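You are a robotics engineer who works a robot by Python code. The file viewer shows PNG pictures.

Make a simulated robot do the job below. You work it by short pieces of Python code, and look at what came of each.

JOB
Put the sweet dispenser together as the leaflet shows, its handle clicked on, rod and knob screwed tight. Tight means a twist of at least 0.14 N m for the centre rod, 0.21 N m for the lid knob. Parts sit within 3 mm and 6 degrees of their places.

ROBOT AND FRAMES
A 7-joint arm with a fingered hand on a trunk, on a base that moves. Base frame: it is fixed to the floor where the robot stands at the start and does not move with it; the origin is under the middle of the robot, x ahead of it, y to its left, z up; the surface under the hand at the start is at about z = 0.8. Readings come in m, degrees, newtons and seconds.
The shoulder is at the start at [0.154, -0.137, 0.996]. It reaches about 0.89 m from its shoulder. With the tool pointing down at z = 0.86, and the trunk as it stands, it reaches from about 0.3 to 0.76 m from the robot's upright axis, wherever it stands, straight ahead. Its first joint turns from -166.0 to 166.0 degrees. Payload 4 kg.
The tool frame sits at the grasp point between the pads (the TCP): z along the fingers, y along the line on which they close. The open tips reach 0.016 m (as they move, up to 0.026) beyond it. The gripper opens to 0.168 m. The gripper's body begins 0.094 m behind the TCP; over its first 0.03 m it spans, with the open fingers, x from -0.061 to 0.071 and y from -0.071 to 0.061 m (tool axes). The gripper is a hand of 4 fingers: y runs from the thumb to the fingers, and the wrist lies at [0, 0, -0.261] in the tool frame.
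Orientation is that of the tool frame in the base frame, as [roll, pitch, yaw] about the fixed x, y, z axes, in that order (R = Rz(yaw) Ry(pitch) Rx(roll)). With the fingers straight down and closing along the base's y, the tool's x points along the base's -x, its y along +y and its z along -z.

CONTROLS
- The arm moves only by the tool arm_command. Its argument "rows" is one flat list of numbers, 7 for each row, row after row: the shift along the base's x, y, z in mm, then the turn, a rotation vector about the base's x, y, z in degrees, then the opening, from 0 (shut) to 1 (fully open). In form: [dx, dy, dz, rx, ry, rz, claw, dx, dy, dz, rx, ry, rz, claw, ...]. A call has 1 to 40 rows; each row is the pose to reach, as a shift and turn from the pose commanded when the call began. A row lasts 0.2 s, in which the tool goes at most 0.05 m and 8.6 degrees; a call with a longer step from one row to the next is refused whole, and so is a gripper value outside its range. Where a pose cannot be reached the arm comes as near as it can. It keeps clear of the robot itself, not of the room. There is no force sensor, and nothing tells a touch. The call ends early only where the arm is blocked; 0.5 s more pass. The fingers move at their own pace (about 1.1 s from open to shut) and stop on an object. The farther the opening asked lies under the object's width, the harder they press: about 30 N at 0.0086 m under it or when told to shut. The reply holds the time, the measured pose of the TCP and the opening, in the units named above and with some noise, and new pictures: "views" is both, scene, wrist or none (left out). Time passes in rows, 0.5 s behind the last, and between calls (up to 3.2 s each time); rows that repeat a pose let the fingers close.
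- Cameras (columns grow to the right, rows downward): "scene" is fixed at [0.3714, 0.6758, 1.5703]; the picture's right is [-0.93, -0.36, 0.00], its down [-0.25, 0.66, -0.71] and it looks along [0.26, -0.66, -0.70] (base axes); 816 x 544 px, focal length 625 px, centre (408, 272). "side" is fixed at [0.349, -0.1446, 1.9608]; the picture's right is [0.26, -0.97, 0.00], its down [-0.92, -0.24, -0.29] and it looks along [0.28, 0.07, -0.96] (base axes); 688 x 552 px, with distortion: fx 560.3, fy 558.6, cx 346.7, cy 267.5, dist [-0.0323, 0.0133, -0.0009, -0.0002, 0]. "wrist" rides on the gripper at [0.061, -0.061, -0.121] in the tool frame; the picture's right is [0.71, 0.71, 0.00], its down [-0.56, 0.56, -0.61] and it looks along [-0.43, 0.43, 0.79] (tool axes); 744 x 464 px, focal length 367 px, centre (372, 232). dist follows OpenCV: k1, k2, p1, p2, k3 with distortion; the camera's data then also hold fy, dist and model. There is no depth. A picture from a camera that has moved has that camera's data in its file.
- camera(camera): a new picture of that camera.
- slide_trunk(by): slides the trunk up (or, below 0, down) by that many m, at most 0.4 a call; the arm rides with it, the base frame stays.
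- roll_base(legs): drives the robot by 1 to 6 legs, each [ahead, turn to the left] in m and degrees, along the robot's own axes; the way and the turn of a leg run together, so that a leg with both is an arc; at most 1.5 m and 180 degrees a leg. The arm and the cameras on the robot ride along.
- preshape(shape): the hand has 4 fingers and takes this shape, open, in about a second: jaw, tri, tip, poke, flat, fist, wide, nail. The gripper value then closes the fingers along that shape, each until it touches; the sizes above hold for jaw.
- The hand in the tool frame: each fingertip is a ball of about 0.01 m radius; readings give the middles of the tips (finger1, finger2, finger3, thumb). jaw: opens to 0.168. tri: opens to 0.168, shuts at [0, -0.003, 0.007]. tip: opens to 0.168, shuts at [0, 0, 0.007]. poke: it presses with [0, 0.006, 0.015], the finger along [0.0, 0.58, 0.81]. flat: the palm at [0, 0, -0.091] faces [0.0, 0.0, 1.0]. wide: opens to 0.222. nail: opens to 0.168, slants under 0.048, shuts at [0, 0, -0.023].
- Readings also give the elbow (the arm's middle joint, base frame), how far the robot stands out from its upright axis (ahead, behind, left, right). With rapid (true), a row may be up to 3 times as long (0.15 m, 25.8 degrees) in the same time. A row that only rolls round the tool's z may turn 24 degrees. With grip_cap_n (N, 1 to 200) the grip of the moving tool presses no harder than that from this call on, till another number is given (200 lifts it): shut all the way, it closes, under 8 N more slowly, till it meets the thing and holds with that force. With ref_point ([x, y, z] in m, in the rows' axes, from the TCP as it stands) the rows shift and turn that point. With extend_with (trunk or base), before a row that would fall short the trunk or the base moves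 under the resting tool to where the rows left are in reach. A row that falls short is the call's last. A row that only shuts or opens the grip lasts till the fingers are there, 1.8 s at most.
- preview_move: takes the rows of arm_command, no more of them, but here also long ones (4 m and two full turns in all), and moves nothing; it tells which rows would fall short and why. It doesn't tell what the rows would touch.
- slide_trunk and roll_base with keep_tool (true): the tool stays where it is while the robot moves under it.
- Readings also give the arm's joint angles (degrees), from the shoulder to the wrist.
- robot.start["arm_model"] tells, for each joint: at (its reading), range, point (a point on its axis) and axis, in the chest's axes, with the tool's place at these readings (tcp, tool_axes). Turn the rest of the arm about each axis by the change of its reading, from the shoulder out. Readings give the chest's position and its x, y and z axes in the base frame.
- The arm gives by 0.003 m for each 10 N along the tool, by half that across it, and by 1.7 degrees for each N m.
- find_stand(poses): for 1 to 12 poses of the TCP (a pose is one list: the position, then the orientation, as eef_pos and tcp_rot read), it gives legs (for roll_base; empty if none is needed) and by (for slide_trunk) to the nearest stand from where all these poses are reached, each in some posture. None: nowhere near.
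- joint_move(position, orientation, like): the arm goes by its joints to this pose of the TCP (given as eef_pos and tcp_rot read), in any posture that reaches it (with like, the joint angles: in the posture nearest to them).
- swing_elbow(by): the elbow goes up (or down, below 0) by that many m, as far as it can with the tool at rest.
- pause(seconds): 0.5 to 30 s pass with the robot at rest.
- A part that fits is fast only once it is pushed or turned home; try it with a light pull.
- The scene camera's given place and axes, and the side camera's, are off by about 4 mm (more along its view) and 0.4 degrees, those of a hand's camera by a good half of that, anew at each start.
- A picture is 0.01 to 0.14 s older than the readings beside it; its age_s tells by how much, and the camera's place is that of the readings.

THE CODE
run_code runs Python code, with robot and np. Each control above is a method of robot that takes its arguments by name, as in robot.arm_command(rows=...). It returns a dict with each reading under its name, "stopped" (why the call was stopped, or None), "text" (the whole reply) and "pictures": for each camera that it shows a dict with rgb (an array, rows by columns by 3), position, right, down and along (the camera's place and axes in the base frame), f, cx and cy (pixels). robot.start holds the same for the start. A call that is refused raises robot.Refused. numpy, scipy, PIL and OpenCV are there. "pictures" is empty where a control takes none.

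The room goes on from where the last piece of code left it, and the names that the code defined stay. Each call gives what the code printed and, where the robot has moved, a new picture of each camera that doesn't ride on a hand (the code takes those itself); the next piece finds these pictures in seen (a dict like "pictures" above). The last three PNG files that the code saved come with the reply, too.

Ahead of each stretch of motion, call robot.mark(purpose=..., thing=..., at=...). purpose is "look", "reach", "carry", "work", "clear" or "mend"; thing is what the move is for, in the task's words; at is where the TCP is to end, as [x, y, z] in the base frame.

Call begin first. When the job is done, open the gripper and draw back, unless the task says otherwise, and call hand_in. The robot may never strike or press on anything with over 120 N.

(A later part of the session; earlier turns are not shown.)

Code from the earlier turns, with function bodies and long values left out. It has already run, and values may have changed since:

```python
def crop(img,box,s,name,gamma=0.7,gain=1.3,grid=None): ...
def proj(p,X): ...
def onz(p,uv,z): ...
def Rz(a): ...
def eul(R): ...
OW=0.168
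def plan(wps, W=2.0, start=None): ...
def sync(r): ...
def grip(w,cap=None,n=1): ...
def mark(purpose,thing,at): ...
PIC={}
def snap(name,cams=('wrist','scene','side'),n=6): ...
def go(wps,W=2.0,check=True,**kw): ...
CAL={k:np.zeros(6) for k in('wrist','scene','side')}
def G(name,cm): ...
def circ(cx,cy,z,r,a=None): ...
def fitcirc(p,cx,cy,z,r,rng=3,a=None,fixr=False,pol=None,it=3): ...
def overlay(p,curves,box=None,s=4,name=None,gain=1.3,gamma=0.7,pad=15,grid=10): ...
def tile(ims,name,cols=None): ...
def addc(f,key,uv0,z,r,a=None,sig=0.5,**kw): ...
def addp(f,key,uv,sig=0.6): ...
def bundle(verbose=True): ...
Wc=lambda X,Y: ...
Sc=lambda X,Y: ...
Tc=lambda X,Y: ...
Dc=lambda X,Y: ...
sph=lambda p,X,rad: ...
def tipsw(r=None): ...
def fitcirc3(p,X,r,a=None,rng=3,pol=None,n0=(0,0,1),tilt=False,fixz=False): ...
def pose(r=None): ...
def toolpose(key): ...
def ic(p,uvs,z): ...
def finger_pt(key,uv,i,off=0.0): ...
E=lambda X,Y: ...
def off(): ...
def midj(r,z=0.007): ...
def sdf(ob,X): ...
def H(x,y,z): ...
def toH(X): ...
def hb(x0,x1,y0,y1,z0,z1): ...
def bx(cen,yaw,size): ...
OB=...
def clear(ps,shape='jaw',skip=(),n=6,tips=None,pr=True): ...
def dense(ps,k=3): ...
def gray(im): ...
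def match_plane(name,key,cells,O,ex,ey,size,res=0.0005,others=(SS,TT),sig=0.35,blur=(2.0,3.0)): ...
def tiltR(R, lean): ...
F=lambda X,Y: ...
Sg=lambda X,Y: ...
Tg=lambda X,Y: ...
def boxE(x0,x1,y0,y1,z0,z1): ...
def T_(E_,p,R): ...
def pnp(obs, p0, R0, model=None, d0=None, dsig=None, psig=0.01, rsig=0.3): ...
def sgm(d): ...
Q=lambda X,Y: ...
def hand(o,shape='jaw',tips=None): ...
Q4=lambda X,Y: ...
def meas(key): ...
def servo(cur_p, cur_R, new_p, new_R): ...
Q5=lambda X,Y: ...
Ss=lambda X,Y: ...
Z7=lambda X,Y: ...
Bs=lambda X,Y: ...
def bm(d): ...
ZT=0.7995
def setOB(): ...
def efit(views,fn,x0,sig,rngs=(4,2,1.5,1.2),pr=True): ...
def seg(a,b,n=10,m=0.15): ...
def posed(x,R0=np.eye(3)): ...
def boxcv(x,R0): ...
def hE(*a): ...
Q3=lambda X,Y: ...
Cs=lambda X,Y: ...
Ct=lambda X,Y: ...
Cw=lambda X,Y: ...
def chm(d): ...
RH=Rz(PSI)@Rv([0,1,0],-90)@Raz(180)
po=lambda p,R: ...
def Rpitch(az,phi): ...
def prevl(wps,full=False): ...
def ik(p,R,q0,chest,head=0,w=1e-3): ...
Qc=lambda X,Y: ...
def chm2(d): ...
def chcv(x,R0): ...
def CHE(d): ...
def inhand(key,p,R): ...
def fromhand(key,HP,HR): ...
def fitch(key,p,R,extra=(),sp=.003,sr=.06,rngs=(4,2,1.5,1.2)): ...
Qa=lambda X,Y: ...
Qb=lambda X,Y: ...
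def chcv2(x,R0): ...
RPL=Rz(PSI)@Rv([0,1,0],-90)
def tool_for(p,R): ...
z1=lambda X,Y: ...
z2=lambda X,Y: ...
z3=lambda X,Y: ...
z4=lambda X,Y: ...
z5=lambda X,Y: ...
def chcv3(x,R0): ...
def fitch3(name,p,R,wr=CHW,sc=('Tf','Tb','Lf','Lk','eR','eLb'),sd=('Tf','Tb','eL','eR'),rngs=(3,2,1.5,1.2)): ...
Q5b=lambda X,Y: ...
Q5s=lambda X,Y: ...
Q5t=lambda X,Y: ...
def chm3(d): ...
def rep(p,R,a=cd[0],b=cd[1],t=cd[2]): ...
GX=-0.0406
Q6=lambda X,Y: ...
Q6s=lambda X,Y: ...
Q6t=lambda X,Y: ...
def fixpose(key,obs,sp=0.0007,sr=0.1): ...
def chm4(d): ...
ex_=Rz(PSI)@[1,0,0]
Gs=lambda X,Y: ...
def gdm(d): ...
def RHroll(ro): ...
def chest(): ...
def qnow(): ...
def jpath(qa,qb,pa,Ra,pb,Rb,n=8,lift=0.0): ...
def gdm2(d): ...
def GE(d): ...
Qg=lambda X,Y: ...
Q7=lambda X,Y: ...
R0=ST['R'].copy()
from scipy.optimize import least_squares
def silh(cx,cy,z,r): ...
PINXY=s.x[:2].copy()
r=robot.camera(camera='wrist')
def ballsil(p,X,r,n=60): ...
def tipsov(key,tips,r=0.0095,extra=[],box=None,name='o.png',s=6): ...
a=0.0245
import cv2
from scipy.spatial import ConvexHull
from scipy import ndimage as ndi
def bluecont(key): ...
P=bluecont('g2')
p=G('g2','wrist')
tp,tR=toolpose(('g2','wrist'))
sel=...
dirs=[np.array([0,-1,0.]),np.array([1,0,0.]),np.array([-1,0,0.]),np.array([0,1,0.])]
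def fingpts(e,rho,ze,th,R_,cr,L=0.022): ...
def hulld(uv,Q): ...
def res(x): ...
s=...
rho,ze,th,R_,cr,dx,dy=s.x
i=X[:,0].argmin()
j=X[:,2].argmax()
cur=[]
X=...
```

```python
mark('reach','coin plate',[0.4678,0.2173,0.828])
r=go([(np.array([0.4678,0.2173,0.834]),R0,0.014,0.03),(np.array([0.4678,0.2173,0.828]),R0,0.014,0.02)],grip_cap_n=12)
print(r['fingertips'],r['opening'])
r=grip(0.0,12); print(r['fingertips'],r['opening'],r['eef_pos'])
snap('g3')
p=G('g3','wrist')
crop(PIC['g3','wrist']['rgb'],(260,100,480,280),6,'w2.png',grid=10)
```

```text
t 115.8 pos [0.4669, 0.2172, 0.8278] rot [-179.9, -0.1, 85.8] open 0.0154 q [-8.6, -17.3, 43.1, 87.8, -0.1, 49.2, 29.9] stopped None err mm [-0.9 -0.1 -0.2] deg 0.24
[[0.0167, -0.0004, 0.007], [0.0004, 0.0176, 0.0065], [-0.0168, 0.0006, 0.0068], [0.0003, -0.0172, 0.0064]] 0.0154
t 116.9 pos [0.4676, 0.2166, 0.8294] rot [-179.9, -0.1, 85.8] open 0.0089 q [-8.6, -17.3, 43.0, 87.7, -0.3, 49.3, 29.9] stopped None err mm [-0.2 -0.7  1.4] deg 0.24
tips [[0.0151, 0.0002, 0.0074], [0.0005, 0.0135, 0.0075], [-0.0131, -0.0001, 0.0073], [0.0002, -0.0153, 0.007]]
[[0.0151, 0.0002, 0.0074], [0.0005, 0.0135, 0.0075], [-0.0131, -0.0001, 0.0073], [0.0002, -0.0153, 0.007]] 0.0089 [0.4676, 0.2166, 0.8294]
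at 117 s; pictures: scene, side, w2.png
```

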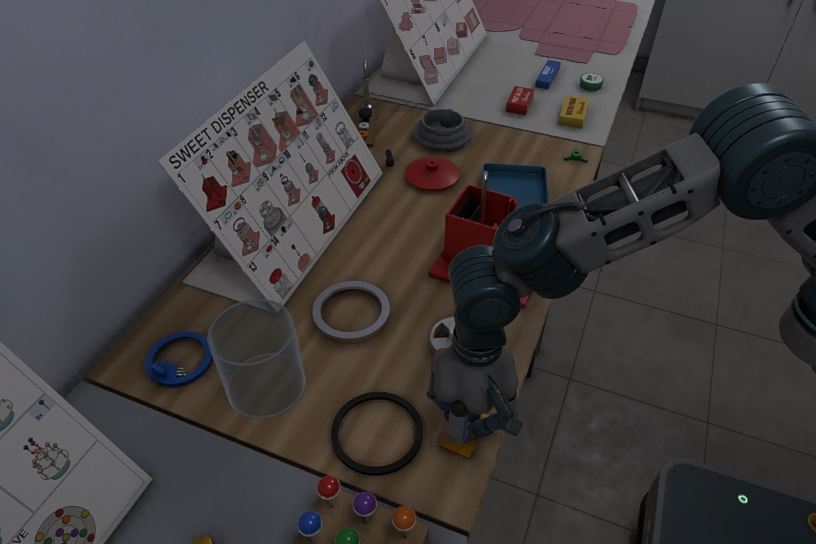

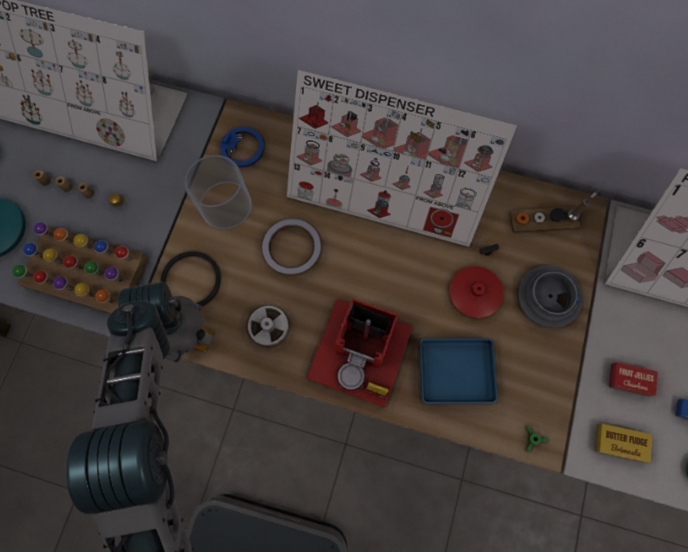

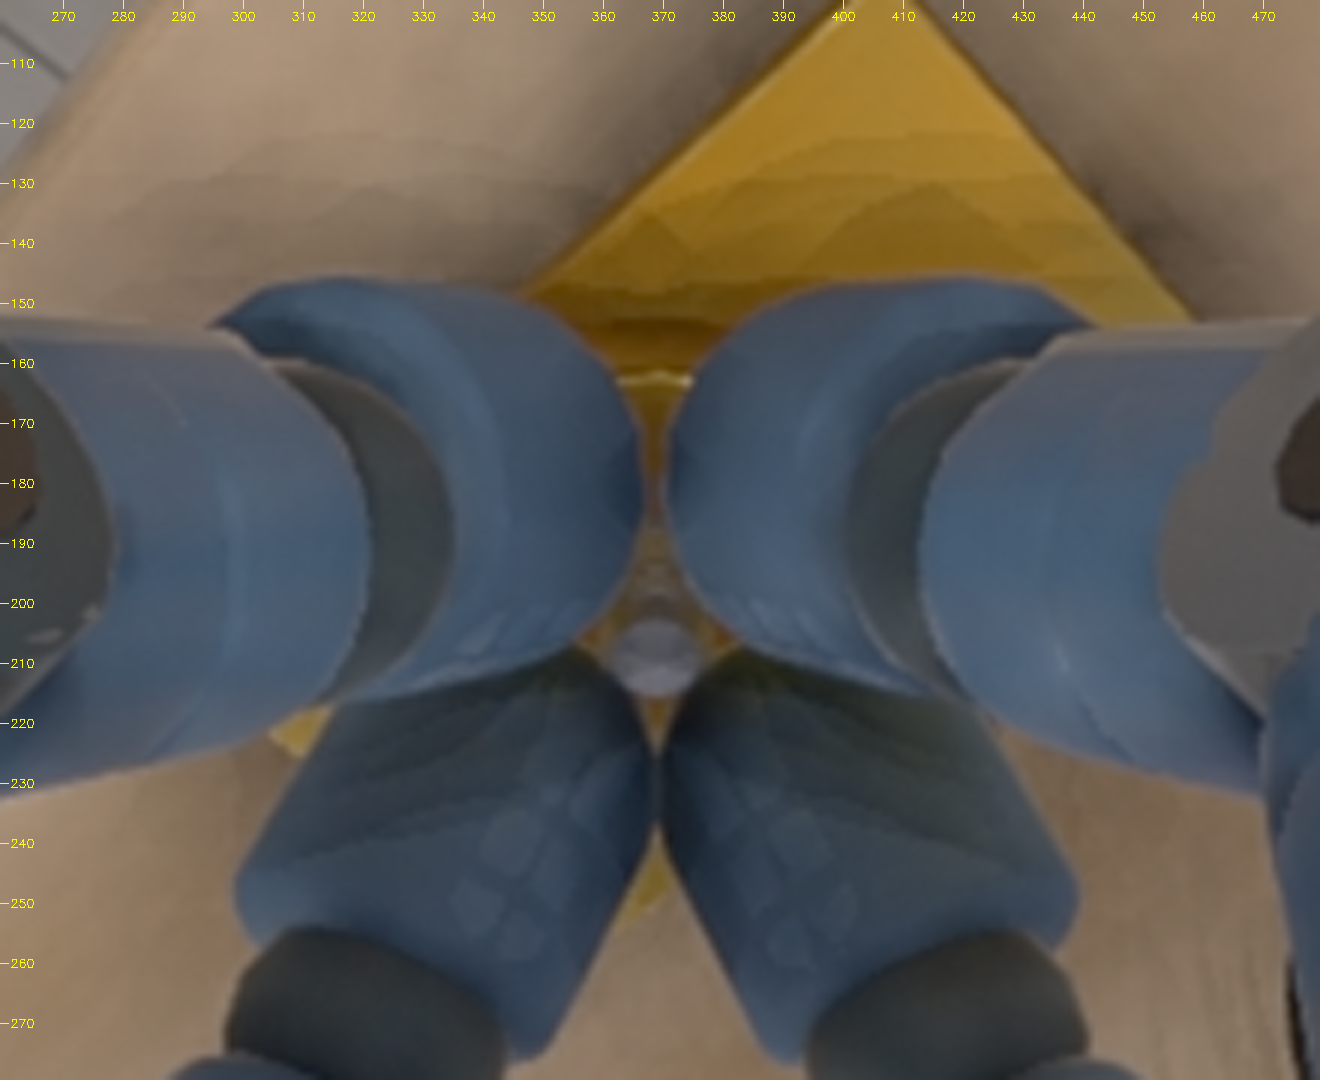

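```python
mark('carry','coin plate',[0.50,-0.122,0.91])
r=go([(np.array([0.4678,0.2173,0.841]),R0,0.0,0.025)])
print(r['fingertips'],r['opening'])
snap('g4')
a=crop(PIC['g3','wrist']['rgb'],(280,80,480,280),4,'a.png',grid=10); b=crop(PIC['g4','wrist']['rgb'],(280,80,480,280),4,'b.png',grid=10)
tile([a,b],'w2.png')
```

```text
t 119.8 pos [0.4683, 0.2185, 0.8408] rot [-179.9, 0.0, 85.8] open 0.0094 q [-8.7, -17.2, 41.7, 87.3, -0.1, 51.0, 29.9] stopped None err mm [ 0.5  1.2 -0.2] deg 0.22
[[0.0151, 0.0002, 0.0074], [0.0002, 0.0137, 0.0071], [-0.0131, -0.0001, 0.0073], [0.0002, -0.0153, 0.007]] 0.0094
at 120 s; pictures: scene, side, a.png, b.png, w2.png
```

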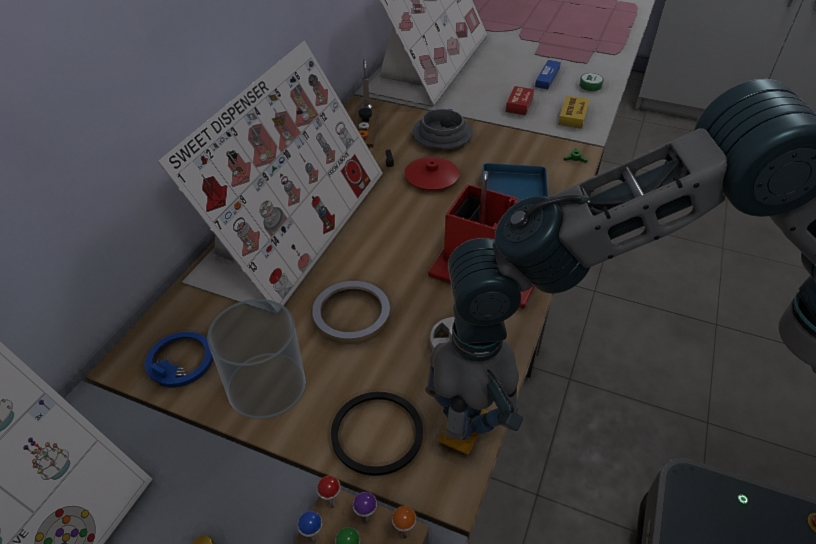

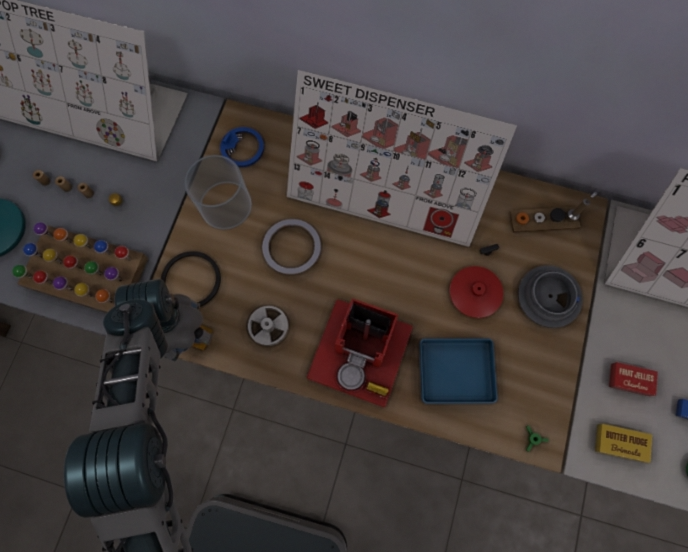

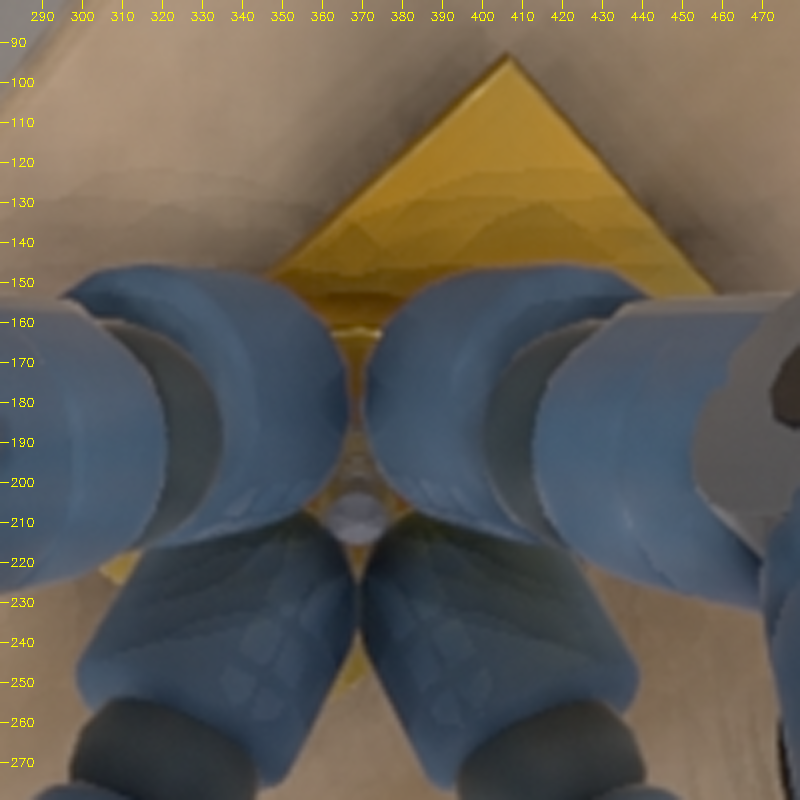

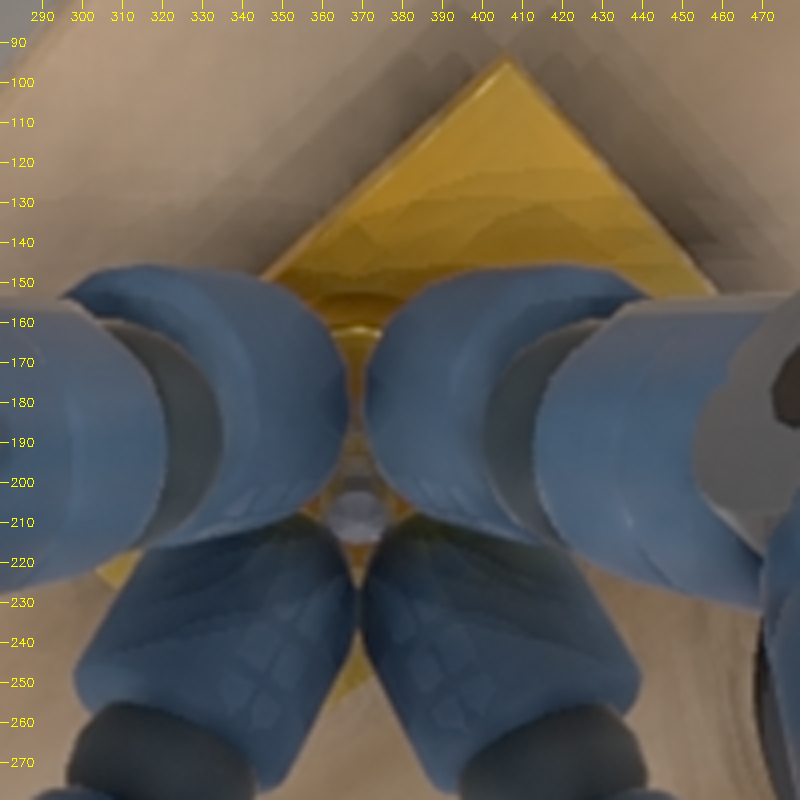

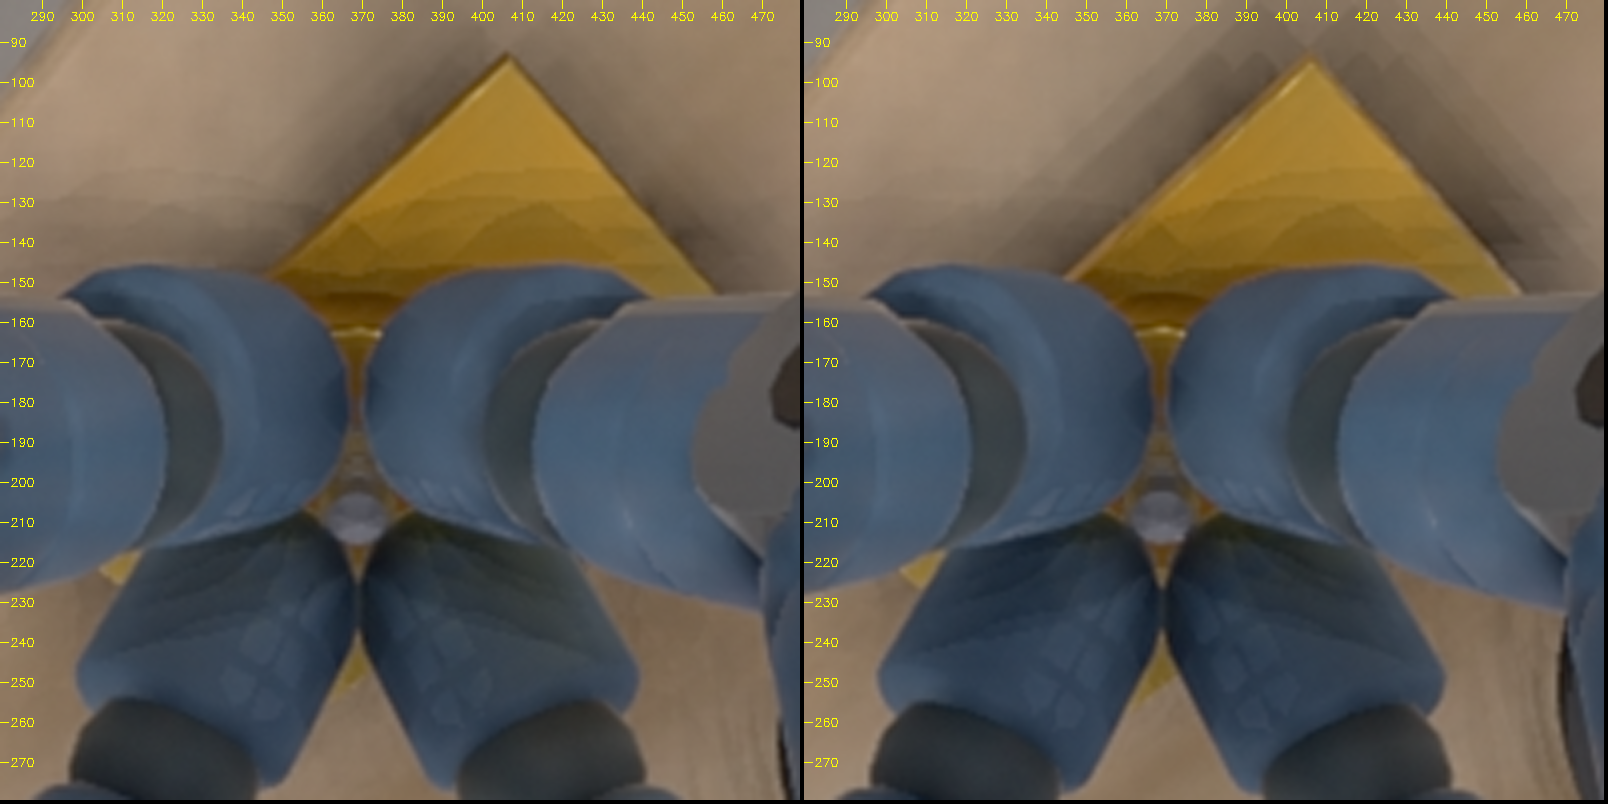

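```python
gd=np.array([0.023,0.0375,0.004,-0.0055,0.012,0.024,0.0183,0.0153,0.013])
p=G('g2','wrist')
cs=[onz(p,uv,ZT+0.004) for uv in [(289.5,201),(356,252.5),(404.5,94)]]
print(cs, np.degrees(np.arctan2(*(cs[2]-cs[0])[:2][::-1]))-90,np.linalg.norm(cs[2]-cs[0]),np.linalg.norm(cs[1]-cs[0]))
print(type(GE(gd)),len(GE(gd)))
print([getattr(x,'shape',None) for x in GE(gd)])
print(np.round(RPL,3)); print(np.round(RH,3)); print(OB)
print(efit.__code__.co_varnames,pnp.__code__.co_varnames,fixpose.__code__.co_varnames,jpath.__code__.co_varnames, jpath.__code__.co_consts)
print(hand(0.01))
```

```text
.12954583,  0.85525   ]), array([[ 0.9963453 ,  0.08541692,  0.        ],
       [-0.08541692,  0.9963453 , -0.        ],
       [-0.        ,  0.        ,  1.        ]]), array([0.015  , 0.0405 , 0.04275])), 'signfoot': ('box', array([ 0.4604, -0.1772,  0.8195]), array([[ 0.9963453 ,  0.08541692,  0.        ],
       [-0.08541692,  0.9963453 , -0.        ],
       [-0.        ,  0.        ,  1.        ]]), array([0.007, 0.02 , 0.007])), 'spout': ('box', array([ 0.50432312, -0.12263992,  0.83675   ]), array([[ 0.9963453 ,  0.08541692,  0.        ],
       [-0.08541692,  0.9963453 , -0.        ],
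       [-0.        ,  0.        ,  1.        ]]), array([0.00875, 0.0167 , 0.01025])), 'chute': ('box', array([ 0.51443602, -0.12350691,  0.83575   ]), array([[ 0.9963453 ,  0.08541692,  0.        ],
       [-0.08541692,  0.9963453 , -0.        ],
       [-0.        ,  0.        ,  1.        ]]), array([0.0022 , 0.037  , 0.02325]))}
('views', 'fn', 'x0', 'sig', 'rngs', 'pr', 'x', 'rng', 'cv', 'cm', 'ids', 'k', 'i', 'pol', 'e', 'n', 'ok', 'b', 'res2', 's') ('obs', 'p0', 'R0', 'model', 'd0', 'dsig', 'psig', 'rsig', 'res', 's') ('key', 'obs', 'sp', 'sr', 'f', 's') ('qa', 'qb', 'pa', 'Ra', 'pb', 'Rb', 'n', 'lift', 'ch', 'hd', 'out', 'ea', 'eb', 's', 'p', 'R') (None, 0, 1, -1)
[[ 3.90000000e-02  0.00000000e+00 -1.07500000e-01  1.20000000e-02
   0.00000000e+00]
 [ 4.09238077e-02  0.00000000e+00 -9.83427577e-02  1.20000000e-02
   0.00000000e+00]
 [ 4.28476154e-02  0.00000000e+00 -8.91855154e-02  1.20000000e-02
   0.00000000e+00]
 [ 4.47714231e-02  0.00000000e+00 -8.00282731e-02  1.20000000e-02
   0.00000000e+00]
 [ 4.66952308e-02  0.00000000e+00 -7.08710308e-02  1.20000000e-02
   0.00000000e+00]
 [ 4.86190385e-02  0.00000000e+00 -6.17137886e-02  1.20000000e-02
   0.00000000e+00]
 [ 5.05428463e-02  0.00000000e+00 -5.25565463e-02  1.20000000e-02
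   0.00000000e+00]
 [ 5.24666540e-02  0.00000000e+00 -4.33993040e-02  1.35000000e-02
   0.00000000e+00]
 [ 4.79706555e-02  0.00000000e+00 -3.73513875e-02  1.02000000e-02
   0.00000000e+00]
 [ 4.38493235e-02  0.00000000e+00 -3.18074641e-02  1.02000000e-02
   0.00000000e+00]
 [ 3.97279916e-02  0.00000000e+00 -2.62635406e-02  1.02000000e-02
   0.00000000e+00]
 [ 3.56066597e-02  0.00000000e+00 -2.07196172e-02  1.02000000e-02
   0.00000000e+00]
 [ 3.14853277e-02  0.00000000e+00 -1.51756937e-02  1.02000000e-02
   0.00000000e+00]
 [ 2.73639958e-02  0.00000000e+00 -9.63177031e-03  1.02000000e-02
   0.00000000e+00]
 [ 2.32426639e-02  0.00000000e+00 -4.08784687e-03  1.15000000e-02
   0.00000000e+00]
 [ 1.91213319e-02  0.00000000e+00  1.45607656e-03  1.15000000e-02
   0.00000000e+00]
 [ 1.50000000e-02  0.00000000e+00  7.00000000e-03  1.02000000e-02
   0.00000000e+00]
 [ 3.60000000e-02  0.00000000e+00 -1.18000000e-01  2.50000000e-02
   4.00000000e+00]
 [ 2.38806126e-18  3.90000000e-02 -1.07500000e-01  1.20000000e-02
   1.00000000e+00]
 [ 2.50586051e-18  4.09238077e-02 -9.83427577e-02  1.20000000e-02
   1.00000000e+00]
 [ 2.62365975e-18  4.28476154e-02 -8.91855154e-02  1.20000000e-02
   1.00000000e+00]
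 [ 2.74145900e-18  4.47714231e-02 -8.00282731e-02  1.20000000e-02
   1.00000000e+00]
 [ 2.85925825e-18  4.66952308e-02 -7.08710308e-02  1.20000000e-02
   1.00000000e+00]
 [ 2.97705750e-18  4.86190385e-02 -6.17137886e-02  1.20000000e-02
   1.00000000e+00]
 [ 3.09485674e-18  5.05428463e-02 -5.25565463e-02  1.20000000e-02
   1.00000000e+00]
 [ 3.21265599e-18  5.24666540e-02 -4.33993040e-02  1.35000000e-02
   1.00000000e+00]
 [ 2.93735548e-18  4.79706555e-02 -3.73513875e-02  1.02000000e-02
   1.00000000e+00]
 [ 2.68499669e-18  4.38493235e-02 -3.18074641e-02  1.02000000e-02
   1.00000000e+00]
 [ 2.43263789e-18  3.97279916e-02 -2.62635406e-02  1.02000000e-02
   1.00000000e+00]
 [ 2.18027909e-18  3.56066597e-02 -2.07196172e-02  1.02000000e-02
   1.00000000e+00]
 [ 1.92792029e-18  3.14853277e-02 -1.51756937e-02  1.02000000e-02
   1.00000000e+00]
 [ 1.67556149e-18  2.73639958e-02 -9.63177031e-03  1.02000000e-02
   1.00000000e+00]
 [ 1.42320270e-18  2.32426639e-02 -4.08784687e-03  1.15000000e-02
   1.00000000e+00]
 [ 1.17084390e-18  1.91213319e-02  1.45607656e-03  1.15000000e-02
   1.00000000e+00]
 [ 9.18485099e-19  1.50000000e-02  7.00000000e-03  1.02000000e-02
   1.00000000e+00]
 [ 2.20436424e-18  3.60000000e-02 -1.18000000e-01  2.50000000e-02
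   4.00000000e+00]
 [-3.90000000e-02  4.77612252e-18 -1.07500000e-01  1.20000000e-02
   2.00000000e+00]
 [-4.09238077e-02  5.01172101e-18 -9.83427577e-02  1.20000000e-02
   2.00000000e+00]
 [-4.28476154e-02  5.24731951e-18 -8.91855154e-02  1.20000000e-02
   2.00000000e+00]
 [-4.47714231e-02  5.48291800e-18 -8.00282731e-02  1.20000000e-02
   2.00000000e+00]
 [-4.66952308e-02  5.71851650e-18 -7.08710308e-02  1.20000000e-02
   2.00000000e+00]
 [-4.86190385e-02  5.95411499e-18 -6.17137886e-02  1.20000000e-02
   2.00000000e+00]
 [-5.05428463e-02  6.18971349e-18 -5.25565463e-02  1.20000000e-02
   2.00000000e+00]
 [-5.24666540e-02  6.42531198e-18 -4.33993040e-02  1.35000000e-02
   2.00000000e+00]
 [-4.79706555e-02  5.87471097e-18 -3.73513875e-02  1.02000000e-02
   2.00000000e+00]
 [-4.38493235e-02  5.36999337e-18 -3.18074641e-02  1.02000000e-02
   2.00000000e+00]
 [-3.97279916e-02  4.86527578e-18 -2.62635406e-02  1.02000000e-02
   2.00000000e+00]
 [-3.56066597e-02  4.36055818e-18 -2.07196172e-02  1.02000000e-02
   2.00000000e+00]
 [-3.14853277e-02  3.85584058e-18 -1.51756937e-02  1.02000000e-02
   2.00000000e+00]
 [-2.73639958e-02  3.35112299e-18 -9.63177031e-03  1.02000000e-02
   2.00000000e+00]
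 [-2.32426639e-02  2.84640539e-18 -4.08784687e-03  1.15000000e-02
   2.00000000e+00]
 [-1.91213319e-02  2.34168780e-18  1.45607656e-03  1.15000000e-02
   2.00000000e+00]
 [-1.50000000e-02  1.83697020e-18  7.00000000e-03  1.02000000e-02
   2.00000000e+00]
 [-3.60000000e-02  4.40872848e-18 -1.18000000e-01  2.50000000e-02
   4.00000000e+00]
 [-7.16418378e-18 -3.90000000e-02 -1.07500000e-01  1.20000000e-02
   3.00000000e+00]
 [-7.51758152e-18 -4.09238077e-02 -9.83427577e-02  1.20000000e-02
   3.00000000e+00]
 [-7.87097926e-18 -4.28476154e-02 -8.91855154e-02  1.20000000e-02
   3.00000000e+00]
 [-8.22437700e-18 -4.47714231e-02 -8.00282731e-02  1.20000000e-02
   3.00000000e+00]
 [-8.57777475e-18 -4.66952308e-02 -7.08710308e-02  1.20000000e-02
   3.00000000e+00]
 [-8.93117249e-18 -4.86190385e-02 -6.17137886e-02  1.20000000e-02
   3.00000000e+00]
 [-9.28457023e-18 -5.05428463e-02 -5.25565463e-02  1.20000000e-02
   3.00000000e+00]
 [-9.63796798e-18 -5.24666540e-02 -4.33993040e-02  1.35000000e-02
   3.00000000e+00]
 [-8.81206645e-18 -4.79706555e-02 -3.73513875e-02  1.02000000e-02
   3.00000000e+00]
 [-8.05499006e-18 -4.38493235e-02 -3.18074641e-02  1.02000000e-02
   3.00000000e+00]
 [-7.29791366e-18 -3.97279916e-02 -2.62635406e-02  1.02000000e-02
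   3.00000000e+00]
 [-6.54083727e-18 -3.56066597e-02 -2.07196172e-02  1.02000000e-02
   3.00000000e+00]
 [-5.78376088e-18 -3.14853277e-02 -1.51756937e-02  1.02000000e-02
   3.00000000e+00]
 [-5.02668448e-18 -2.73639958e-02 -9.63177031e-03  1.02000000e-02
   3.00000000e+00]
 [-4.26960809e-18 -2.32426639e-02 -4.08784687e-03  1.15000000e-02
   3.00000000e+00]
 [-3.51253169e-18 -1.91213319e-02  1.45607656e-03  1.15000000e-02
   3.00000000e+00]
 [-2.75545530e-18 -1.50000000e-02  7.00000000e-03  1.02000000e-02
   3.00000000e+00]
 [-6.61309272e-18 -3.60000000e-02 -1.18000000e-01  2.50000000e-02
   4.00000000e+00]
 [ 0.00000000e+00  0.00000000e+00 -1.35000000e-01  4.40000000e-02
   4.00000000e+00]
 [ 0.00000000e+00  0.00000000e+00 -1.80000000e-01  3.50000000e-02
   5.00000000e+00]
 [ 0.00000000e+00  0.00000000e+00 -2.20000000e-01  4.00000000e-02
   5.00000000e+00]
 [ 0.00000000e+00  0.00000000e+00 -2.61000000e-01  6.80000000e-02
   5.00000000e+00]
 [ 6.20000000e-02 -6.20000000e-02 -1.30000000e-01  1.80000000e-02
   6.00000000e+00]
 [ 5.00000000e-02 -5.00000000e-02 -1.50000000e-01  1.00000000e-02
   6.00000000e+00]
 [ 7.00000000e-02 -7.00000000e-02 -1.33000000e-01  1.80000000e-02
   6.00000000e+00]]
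at 120 s; pictures: none, as the robot has not moved
```

```python
print(np.round(cs,4), np.degrees(np.arctan2(*(cs[2]-cs[0])[:2][::-1]))-90,np.linalg.norm(cs[2]-cs[0]),np.linalg.norm(cs[1]-cs[0]))
print([getattr(x,'shape',None) for x in GE(gd)])
print(np.round(RPL,3)); print(list(OB.keys()))
yaw=np.arctan2(*(cs[2]-cs[0])[:2][::-1])-np.pi/2
gR=Rz(np.degrees(yaw)); gp=np.array([*PINXY,ZT])+gR@np.array([0.0055,0,0])
print(gp,eul(gR))
# in-hand from g4 picture
p=G('g4','wrist')
tp,tR=toolpose(('g4','wrist'))
hp0,hR0=inhand(('g2','wrist'),gp,gR); print(hp0)
hp=hp0+np.array([0.0021,-0.002,-0.009]); hR=hR0
P_,R_=fromhand(('g4','wrist'),hp,hR)
_=overlay(p,T_(GE(gd),P_,R_),box=(280,80,480,280),s=6,name='o.png')
```

```text
[[0.4438 0.1846 0.8035]
 [0.4896 0.1801 0.8035]
 [0.4505 0.2584 0.8035]] -5.19073807301011 0.07416781841561196 0.0460003096311194
[(9, 3), (9, 3), (9, 3), (9, 3), (9, 3), (9, 3), (9, 3), (9, 3), (9, 3), (9, 3), (9, 3), (9, 3), (37, 3), (37, 3), (5, 3)]
[[ 0.     0.085 -0.996]
 [-0.     0.996  0.085]
 [ 1.     0.     0.   ]]
['table', 'plate', 'wl', 'wr', 'wb', 'pl', 'pr', 'spindle', 'leaf', 'globe', 'hopper', 'lid', 'rod', 'blue', 'topring', 'wheel', 'tray', 'dish', 'sign', 'bluetab', 'box', 'signfoot', 'spout', 'chute']
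[0.47091309 0.21917602 0.7995    ] [ 0.          0.         -5.19073807]
[-0.00157991  0.00808253  0.0386216 ]
at 120 s; pictures: o.png
```

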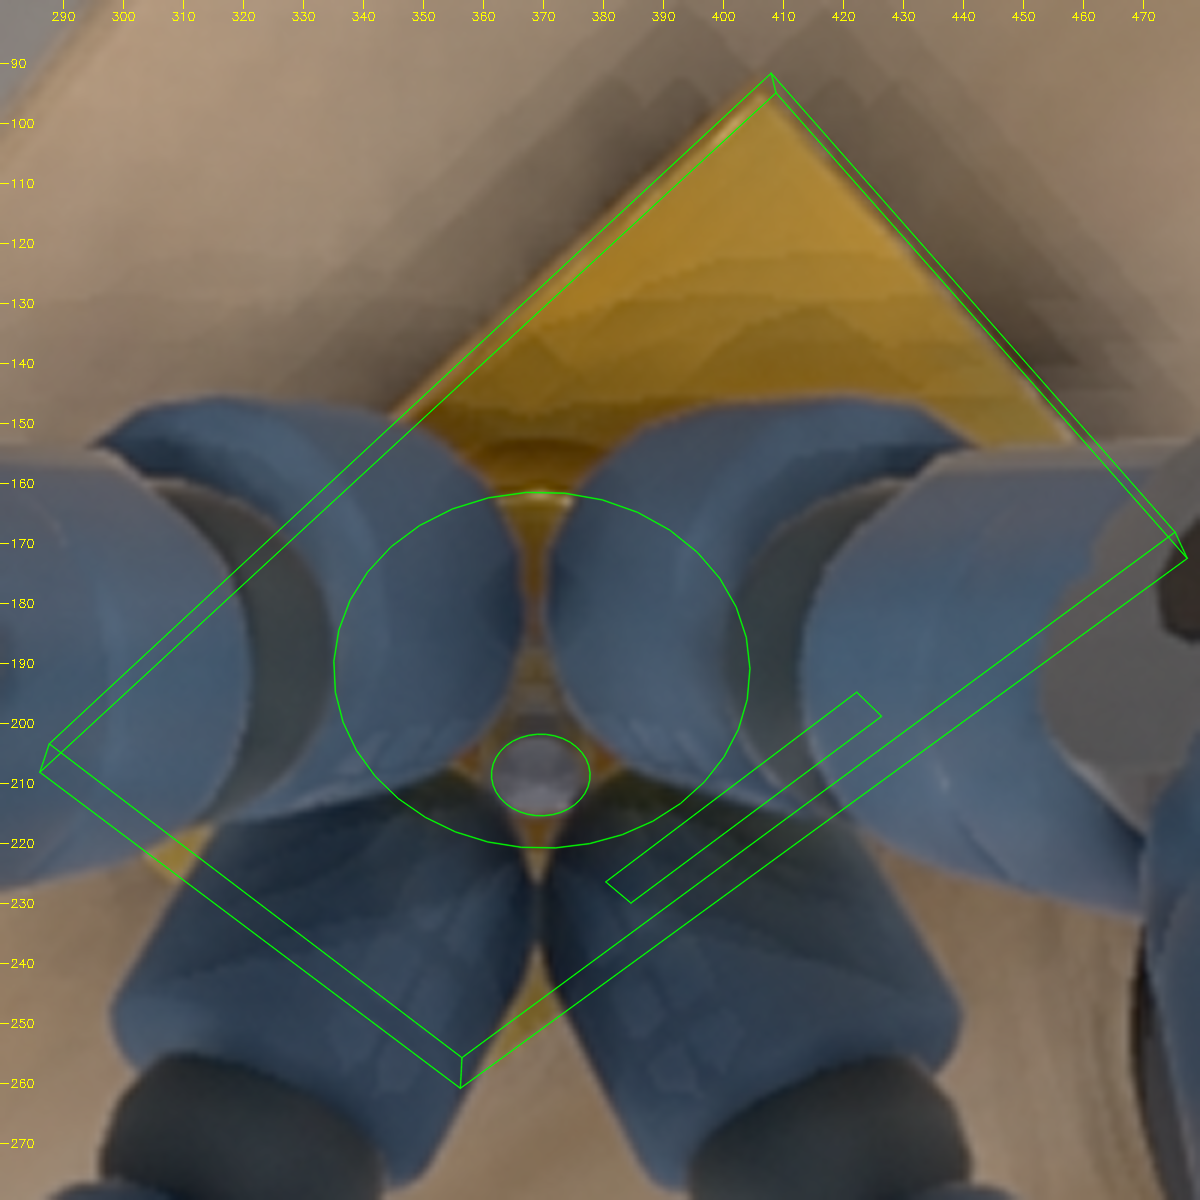

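```python
HP,HR=hp.copy(),hR.copy()
from scipy.spatial.transform import Rotation as Rot, Slerp
U_,_,V_=np.linalg.svd(HR); HR=U_@V_
def tf(p,R):
    Rt=R@HR.T; return p-Rt@HP,Rt
pt,Rt=tf(H(GX+0.002,0,0.946),RPL); print(pt,eul(Rt))
for z in (0.94,0.91,0.90,0.89,0.88,0.877):
    print(z,end=' '); clear([(np.array([pt[0],pt[1],z]),Rt,0.01/OW)],n=3)
ch=chest(); print(ch)
qa=np.array(qnow()); print(qa)
for seed in ([-60,-20,60,100,0,-60,30],[0,0,30,120,0,-90,0],[30,10,20,130,60,-60,0]):
    o=ik(pt,Rt,np.array(seed,float),ch[0] if isinstance(ch,tuple) else ch); print(o)
wp=[(np.array([0.468,0.20,0.875]),R0,0,0.08),(pt+np.array([-0.03,0.02,0.02]),Rt,0,0.15),(pt,Rt,0,0.06)]
prevl(wp)
```

```text
[ 0.48686169 -0.12174787  0.93993586] [90.01629268  0.99636988 85.05564988]
0.94 clear: pr 20.8(r0,f2), pl 20.8(r0,f0), wr 26.3(r0,f2)
0.91 clear: pr 11.5(r0,f2), pl 12.4(r0,f0), wr 19.0(r0,f2)
0.9 clear: dish 10.1(r0,f3), pr 11.5(r0,f2), pl 12.4(r0,f0)
0.89 clear: dish 0.1(r0,f3), plate 10.9(r0,f3), pr 11.5(r0,f2)
0.88 clear: dish -9.7(r0,f3), plate 0.9(r0,f3), spout 4.2(r0,f3)
0.877 clear: dish -11.9(r0,f3), plate -2.1(r0,f3), spout 1.6(r0,f3)
(array([-1.585e-01,  1.000e-03,  1.082e+00]), np.float64(-0.2578292674707128))
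[ -8.7 -17.2  41.7  87.3  -0.1  51.   29.9]
(array([   8.2,    6.1,   52. ,  146.4,   27.5, -110.6,   25. ]), 0.0)
(array([  13.4,   -1.5,   51.2,  147. ,   21.2, -109.4,   19.1]), 0.0)
(array([  11.5,    1.2,   51.5,  146.8,   23.4, -109.8,   21.2]), 0.0)
at 120 s; pictures: scene, side
```

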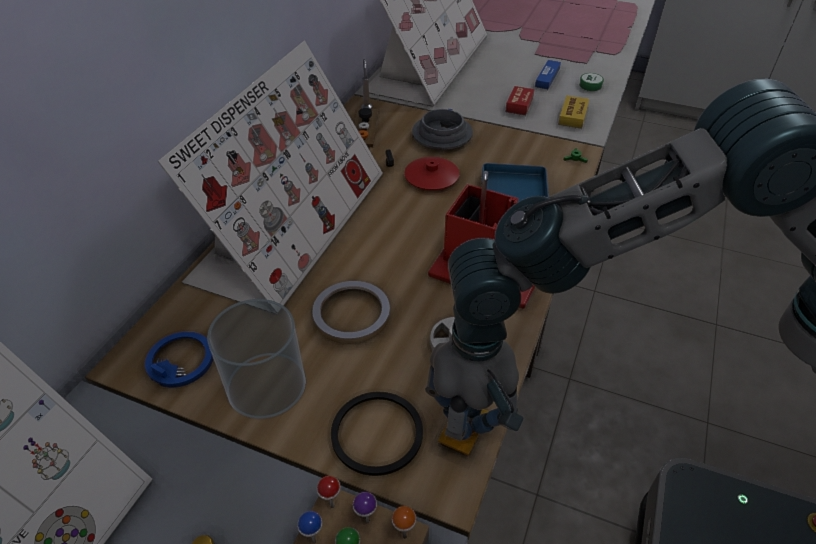

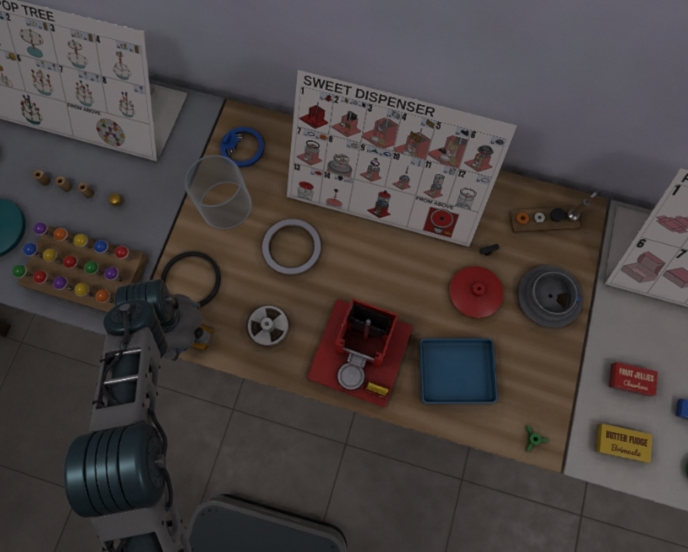

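```python
print(prevl(wp))
am=robot.start['arm_model']; print([j['range'] for j in am['joints']] if 'joints' in am else am.keys())
def qpath(ps,q0=None):
    q=np.array(qnow() if q0 is None else q0,float); ch,hd=chest(); out=[]
    for p_,R_,o_ in ps:
        q,e=ik(p_,R_,q,ch,hd); out.append(np.r_[q,e])
    return np.array(out)
ps=plan(wp); print(len(ps)); print(np.round(qpath(ps),1))
```

```text
(77, 'every row is in reach')
dict_keys(['at', 'range', 'point', 'axis', 'slides', 'tcp', 'tool_axes'])
79
[[-8.600e+00 -1.720e+01  4.140e+01  8.760e+01 -0.000e+00  5.100e+01
   2.990e+01  0.000e+00]
 [-8.500e+00 -1.720e+01  4.110e+01  8.770e+01 -0.000e+00  5.120e+01
   2.980e+01  0.000e+00]
 [-8.400e+00 -1.720e+01  4.060e+01  8.780e+01 -0.000e+00  5.160e+01
   2.970e+01  0.000e+00]
 [-8.200e+00 -1.720e+01  4.010e+01  8.800e+01 -0.000e+00  5.190e+01
   2.950e+01  0.000e+00]
 [-8.100e+00 -1.720e+01  3.970e+01  8.810e+01 -0.000e+00  5.230e+01
   2.940e+01  0.000e+00]
 [-8.000e+00 -1.720e+01  3.920e+01  8.820e+01 -0.000e+00  5.260e+01
   2.930e+01  0.000e+00]
 [-7.800e+00 -1.720e+01  3.870e+01  8.830e+01 -0.000e+00  5.300e+01
   2.910e+01  0.000e+00]
 [-7.700e+00 -1.720e+01  3.830e+01  8.840e+01 -0.000e+00  5.340e+01
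   2.900e+01  0.000e+00]
 [-7.600e+00 -1.720e+01  3.780e+01  8.840e+01 -0.000e+00  5.370e+01
   2.890e+01  0.000e+00]
 [-7.400e+00 -1.720e+01  3.740e+01  8.850e+01 -0.000e+00  5.410e+01
   2.870e+01  0.000e+00]
 [-7.300e+00 -1.720e+01  3.700e+01  8.860e+01 -0.000e+00  5.450e+01
   2.860e+01  0.000e+00]
 [-7.000e+00 -1.740e+01  3.600e+01  8.950e+01  4.000e-01  5.390e+01
   2.820e+01  0.000e+00]
 [-6.500e+00 -1.810e+01  3.440e+01  9.190e+01  1.500e+00  5.200e+01
   2.750e+01  0.000e+00]
 [-5.900e+00 -1.890e+01  3.250e+01  9.480e+01  2.800e+00  4.940e+01
   2.680e+01  0.000e+00]
 [-5.400e+00 -1.970e+01  3.070e+01  9.770e+01  4.000e+00  4.680e+01
   2.620e+01  0.000e+00]
 [-4.900e+00 -2.050e+01  2.890e+01  1.005e+02  5.100e+00  4.420e+01
   2.570e+01  0.000e+00]
 [-4.300e+00 -2.120e+01  2.720e+01  1.032e+02  6.100e+00  4.160e+01
   2.520e+01  0.000e+00]
 [-3.800e+00 -2.190e+01  2.560e+01  1.058e+02  7.100e+00  3.900e+01
   2.490e+01  0.000e+00]
 [-3.300e+00 -2.260e+01  2.400e+01  1.084e+02  8.000e+00  3.650e+01
   2.460e+01  0.000e+00]
 [-2.900e+00 -2.330e+01  2.240e+01  1.109e+02  8.900e+00  3.390e+01
   2.440e+01  0.000e+00]
 [-2.400e+00 -2.390e+01  2.090e+01  1.134e+02  9.700e+00  3.130e+01
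   2.420e+01  0.000e+00]
 [-2.000e+00 -2.450e+01  1.950e+01  1.158e+02  1.060e+01  2.880e+01
   2.410e+01  0.000e+00]
 [-1.500e+00 -2.500e+01  1.810e+01  1.182e+02  1.140e+01  2.620e+01
   2.400e+01  0.000e+00]
 [-1.100e+00 -2.560e+01  1.680e+01  1.205e+02  1.210e+01  2.360e+01
   2.400e+01  0.000e+00]
 [-7.000e-01 -2.610e+01  1.560e+01  1.228e+02  1.290e+01  2.100e+01
   2.400e+01  0.000e+00]
 [-3.000e-01 -2.660e+01  1.440e+01  1.250e+02  1.370e+01  1.830e+01
   2.410e+01  0.000e+00]
 [ 1.000e-01 -2.710e+01  1.330e+01  1.272e+02  1.440e+01  1.570e+01
   2.420e+01  0.000e+00]
 [ 4.000e-01 -2.760e+01  1.220e+01  1.294e+02  1.520e+01  1.300e+01
   2.440e+01  0.000e+00]
 [ 8.000e-01 -2.800e+01  1.120e+01  1.315e+02  1.590e+01  1.030e+01
   2.460e+01  0.000e+00]
 [ 1.100e+00 -2.840e+01  1.030e+01  1.336e+02  1.670e+01  7.600e+00
   2.490e+01  0.000e+00]
 [ 1.500e+00 -2.880e+01  9.500e+00  1.356e+02  1.740e+01  4.800e+00
   2.510e+01  0.000e+00]
 [ 1.800e+00 -2.910e+01  8.800e+00  1.376e+02  1.820e+01  2.000e+00
   2.550e+01  0.000e+00]
 [ 2.100e+00 -2.940e+01  8.200e+00  1.396e+02  1.900e+01 -9.000e-01
   2.590e+01  0.000e+00]
 [ 2.400e+00 -2.970e+01  7.700e+00  1.415e+02  1.980e+01 -3.800e+00
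   2.640e+01  0.000e+00]
 [ 2.700e+00 -2.990e+01  7.300e+00  1.433e+02  2.060e+01 -6.800e+00
   2.690e+01  0.000e+00]
 [ 2.900e+00 -3.010e+01  7.000e+00  1.452e+02  2.150e+01 -9.800e+00
   2.750e+01  0.000e+00]
 [ 3.200e+00 -3.020e+01  6.800e+00  1.469e+02  2.240e+01 -1.290e+01
   2.820e+01  0.000e+00]
 [ 8.800e+00 -3.990e+01  8.300e+00  1.470e+02  2.610e+01 -1.440e+01
   3.250e+01  0.000e+00]
 [ 1.340e+01 -4.750e+01  9.900e+00  1.470e+02  2.920e+01 -1.590e+01
   3.600e+01  0.000e+00]
 [ 1.730e+01 -5.370e+01  1.150e+01  1.470e+02  3.210e+01 -1.760e+01
   3.920e+01  0.000e+00]
 [ 2.080e+01 -5.910e+01  1.320e+01  1.470e+02  3.480e+01 -1.940e+01
   4.210e+01  0.000e+00]
 [ 2.400e+01 -6.380e+01  1.490e+01  1.470e+02  3.750e+01 -2.120e+01
   4.490e+01  0.000e+00]
 [ 2.690e+01 -6.800e+01  1.670e+01  1.470e+02  4.010e+01 -2.310e+01
   4.770e+01  0.000e+00]
 [ 2.950e+01 -7.180e+01  1.870e+01  1.470e+02  4.280e+01 -2.490e+01
   5.060e+01  0.000e+00]
 [ 3.200e+01 -7.520e+01  2.070e+01  1.470e+02  4.560e+01 -2.680e+01
   5.360e+01  0.000e+00]
 [ 3.430e+01 -7.820e+01  2.280e+01  1.470e+02  4.850e+01 -2.880e+01
   5.670e+01  0.000e+00]
 [ 3.640e+01 -8.100e+01  2.510e+01  1.470e+02  5.160e+01 -3.060e+01
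   6.000e+01  0.000e+00]
 [ 3.830e+01 -8.350e+01  2.750e+01  1.470e+02  5.500e+01 -3.250e+01
   6.360e+01  0.000e+00]
 [ 4.020e+01 -8.580e+01  3.010e+01  1.469e+02  5.850e+01 -3.420e+01
   6.750e+01  0.000e+00]
 [ 4.250e+01 -8.840e+01  3.290e+01  1.464e+02  6.200e+01 -3.570e+01
   7.120e+01  0.000e+00]
 [ 4.520e+01 -9.110e+01  3.570e+01  1.455e+02  6.550e+01 -3.700e+01
   7.470e+01  0.000e+00]
 [ 4.810e+01 -9.380e+01  3.850e+01  1.444e+02  6.880e+01 -3.820e+01
   7.790e+01  0.000e+00]
 [ 5.110e+01 -9.640e+01  4.130e+01  1.430e+02  7.200e+01 -3.940e+01
   8.080e+01  0.000e+00]
 [ 5.420e+01 -9.890e+01  4.400e+01  1.413e+02  7.510e+01 -4.050e+01
   8.340e+01  0.000e+00]
 [ 5.730e+01 -1.011e+02  4.670e+01  1.395e+02  7.810e+01 -4.170e+01
   8.570e+01  0.000e+00]
 [ 6.040e+01 -1.032e+02  4.930e+01  1.375e+02  8.100e+01 -4.290e+01
   8.790e+01  0.000e+00]
 [ 6.350e+01 -1.051e+02  5.180e+01  1.354e+02  8.380e+01 -4.420e+01
   8.990e+01  0.000e+00]
 [ 6.910e+01 -1.087e+02  5.360e+01  1.313e+02  8.400e+01 -4.580e+01
   8.810e+01  0.000e+00]
 [ 7.460e+01 -1.121e+02  5.530e+01  1.271e+02  8.400e+01 -4.780e+01
   8.620e+01  0.000e+00]
 [ 7.970e+01 -1.150e+02  5.720e+01  1.231e+02  8.400e+01 -4.980e+01
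   8.460e+01  0.000e+00]
 [ 8.450e+01 -1.176e+02  5.900e+01  1.192e+02  8.400e+01 -5.190e+01
   8.320e+01  0.000e+00]
 [ 8.820e+01 -1.195e+02  6.070e+01  1.159e+02  8.400e+01 -5.380e+01
   8.210e+01  0.000e+00]
 [ 8.960e+01 -1.199e+02  6.160e+01  1.143e+02  8.400e+01 -5.480e+01
   8.170e+01  0.000e+00]
 [ 8.940e+01 -1.193e+02  6.190e+01  1.139e+02  8.390e+01 -5.520e+01
   8.160e+01  0.000e+00]
 [ 8.910e+01 -1.187e+02  6.210e+01  1.136e+02  8.370e+01 -5.550e+01
   8.140e+01  0.000e+00]
 [ 8.880e+01 -1.181e+02  6.240e+01  1.133e+02  8.350e+01 -5.580e+01
   8.120e+01  0.000e+00]
 [ 8.850e+01 -1.174e+02  6.260e+01  1.129e+02  8.330e+01 -5.610e+01
   8.100e+01  0.000e+00]
 [ 8.820e+01 -1.168e+02  6.290e+01  1.126e+02  8.310e+01 -5.640e+01
   8.080e+01  0.000e+00]
 [ 8.790e+01 -1.162e+02  6.310e+01  1.123e+02  8.290e+01 -5.670e+01
   8.060e+01  0.000e+00]
 [ 8.760e+01 -1.156e+02  6.340e+01  1.120e+02  8.270e+01 -5.700e+01
   8.040e+01  0.000e+00]
 [ 8.730e+01 -1.150e+02  6.360e+01  1.116e+02  8.250e+01 -5.730e+01
   8.020e+01  0.000e+00]
 [ 8.690e+01 -1.143e+02  6.390e+01  1.113e+02  8.230e+01 -5.760e+01
   7.990e+01  0.000e+00]
 [ 8.660e+01 -1.137e+02  6.410e+01  1.110e+02  8.210e+01 -5.790e+01
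   7.970e+01  0.000e+00]
 [ 8.630e+01 -1.131e+02  6.440e+01  1.107e+02  8.190e+01 -5.820e+01
   7.950e+01  0.000e+00]
 [ 8.600e+01 -1.124e+02  6.460e+01  1.104e+02  8.170e+01 -5.850e+01
   7.930e+01  0.000e+00]
 [ 8.560e+01 -1.118e+02  6.480e+01  1.100e+02  8.150e+01 -5.880e+01
   7.910e+01  0.000e+00]
 [ 8.530e+01 -1.111e+02  6.510e+01  1.097e+02  8.130e+01 -5.910e+01
   7.890e+01  0.000e+00]
 [ 8.500e+01 -1.106e+02  6.530e+01  1.095e+02  8.110e+01 -5.930e+01
   7.870e+01  0.000e+00]
 [ 8.490e+01 -1.104e+02  6.530e+01  1.094e+02  8.100e+01 -5.940e+01
   7.860e+01  0.000e+00]]
at 120 s; pictures: scene, side
```

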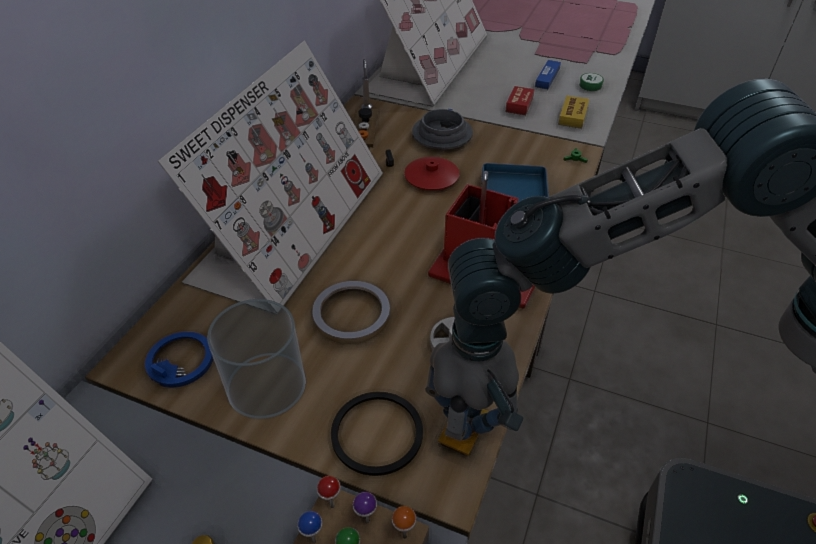

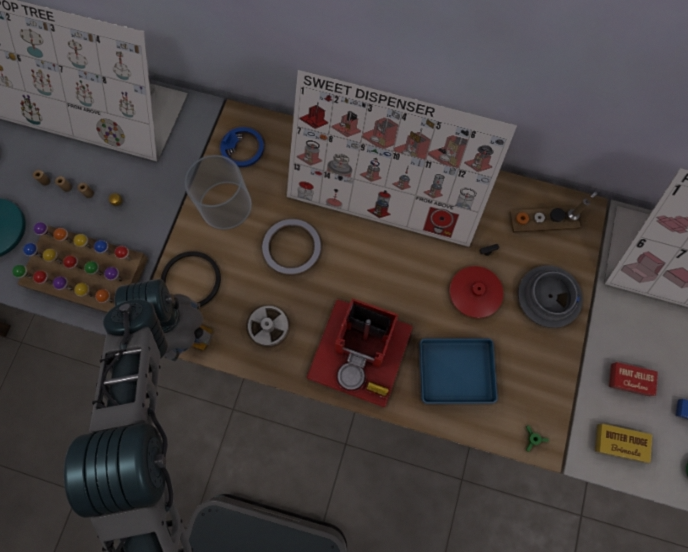

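```python
np.set_printoptions(suppress=True,linewidth=160)
sl=Slerp([0,1],Rot.from_matrix([R0,Rt]))
wp=[(np.array([0.468,0.21,0.865]),R0,0,0.25),(np.array([0.465,0.06,0.95]),sl(0.8).as_matrix(),0,0.5),(pt+np.array([-0.012,0.04,0.02]),Rt,0,0.45),(pt,Rt,0,0.2)]
ps=plan(wp); print(len(ps)); print(np.round(qpath(ps),0)[::2])
print(prevl(wp)); clear(dense(ps))
p2=np.array([pt[0],pt[1],0.90])
print(prevl(wp+[(p2,Rt,0,0.2),(p2-0.035*ex_,Rt,0.03,0.3)]))
```

```text
26
[[  -8.  -17.   41.   88.   -0.   51.   30.    0.]
 [  -8.  -18.   38.   89.    1.   52.   29.    0.]
 [  -6.  -23.   26.  107.    9.   36.   27.    0.]
 [  -4.  -29.   16.  126.   18.   14.   29.    0.]
 [  -5.  -32.   11.  142.   29.   -8.   36.    0.]
 [  12.  -67.   23.  147.   53.  -21.   64.    0.]
 [  26.  -85.   40.  146.   74.  -26.   88.    0.]
 [  36.  -92.   49.  144.   84.  -31.   97.    0.]
 [  60. -108.   54.  129.   84.  -38.   88.    0.]
 [  78. -115.   60.  117.   84.  -48.   82.    0.]
 [  83. -115.   63.  113.   84.  -53.   82.    0.]
 [  83. -112.   64.  112.   84.  -56.   81.    0.]
 [  83. -110.   66.  110.   83.  -59.   81.    0.]]
(25, 'every row is in reach')
clear: pr 22.8(r77,f2), pl 23.1(r77,f0), table 25.2(r0,f0), wl 29.1(r71,f0), wr 29.4(r77,f2), sign 38.5(r77,f3)
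(32, 'every row is in reach')
at 120 s; pictures: scene, side
```

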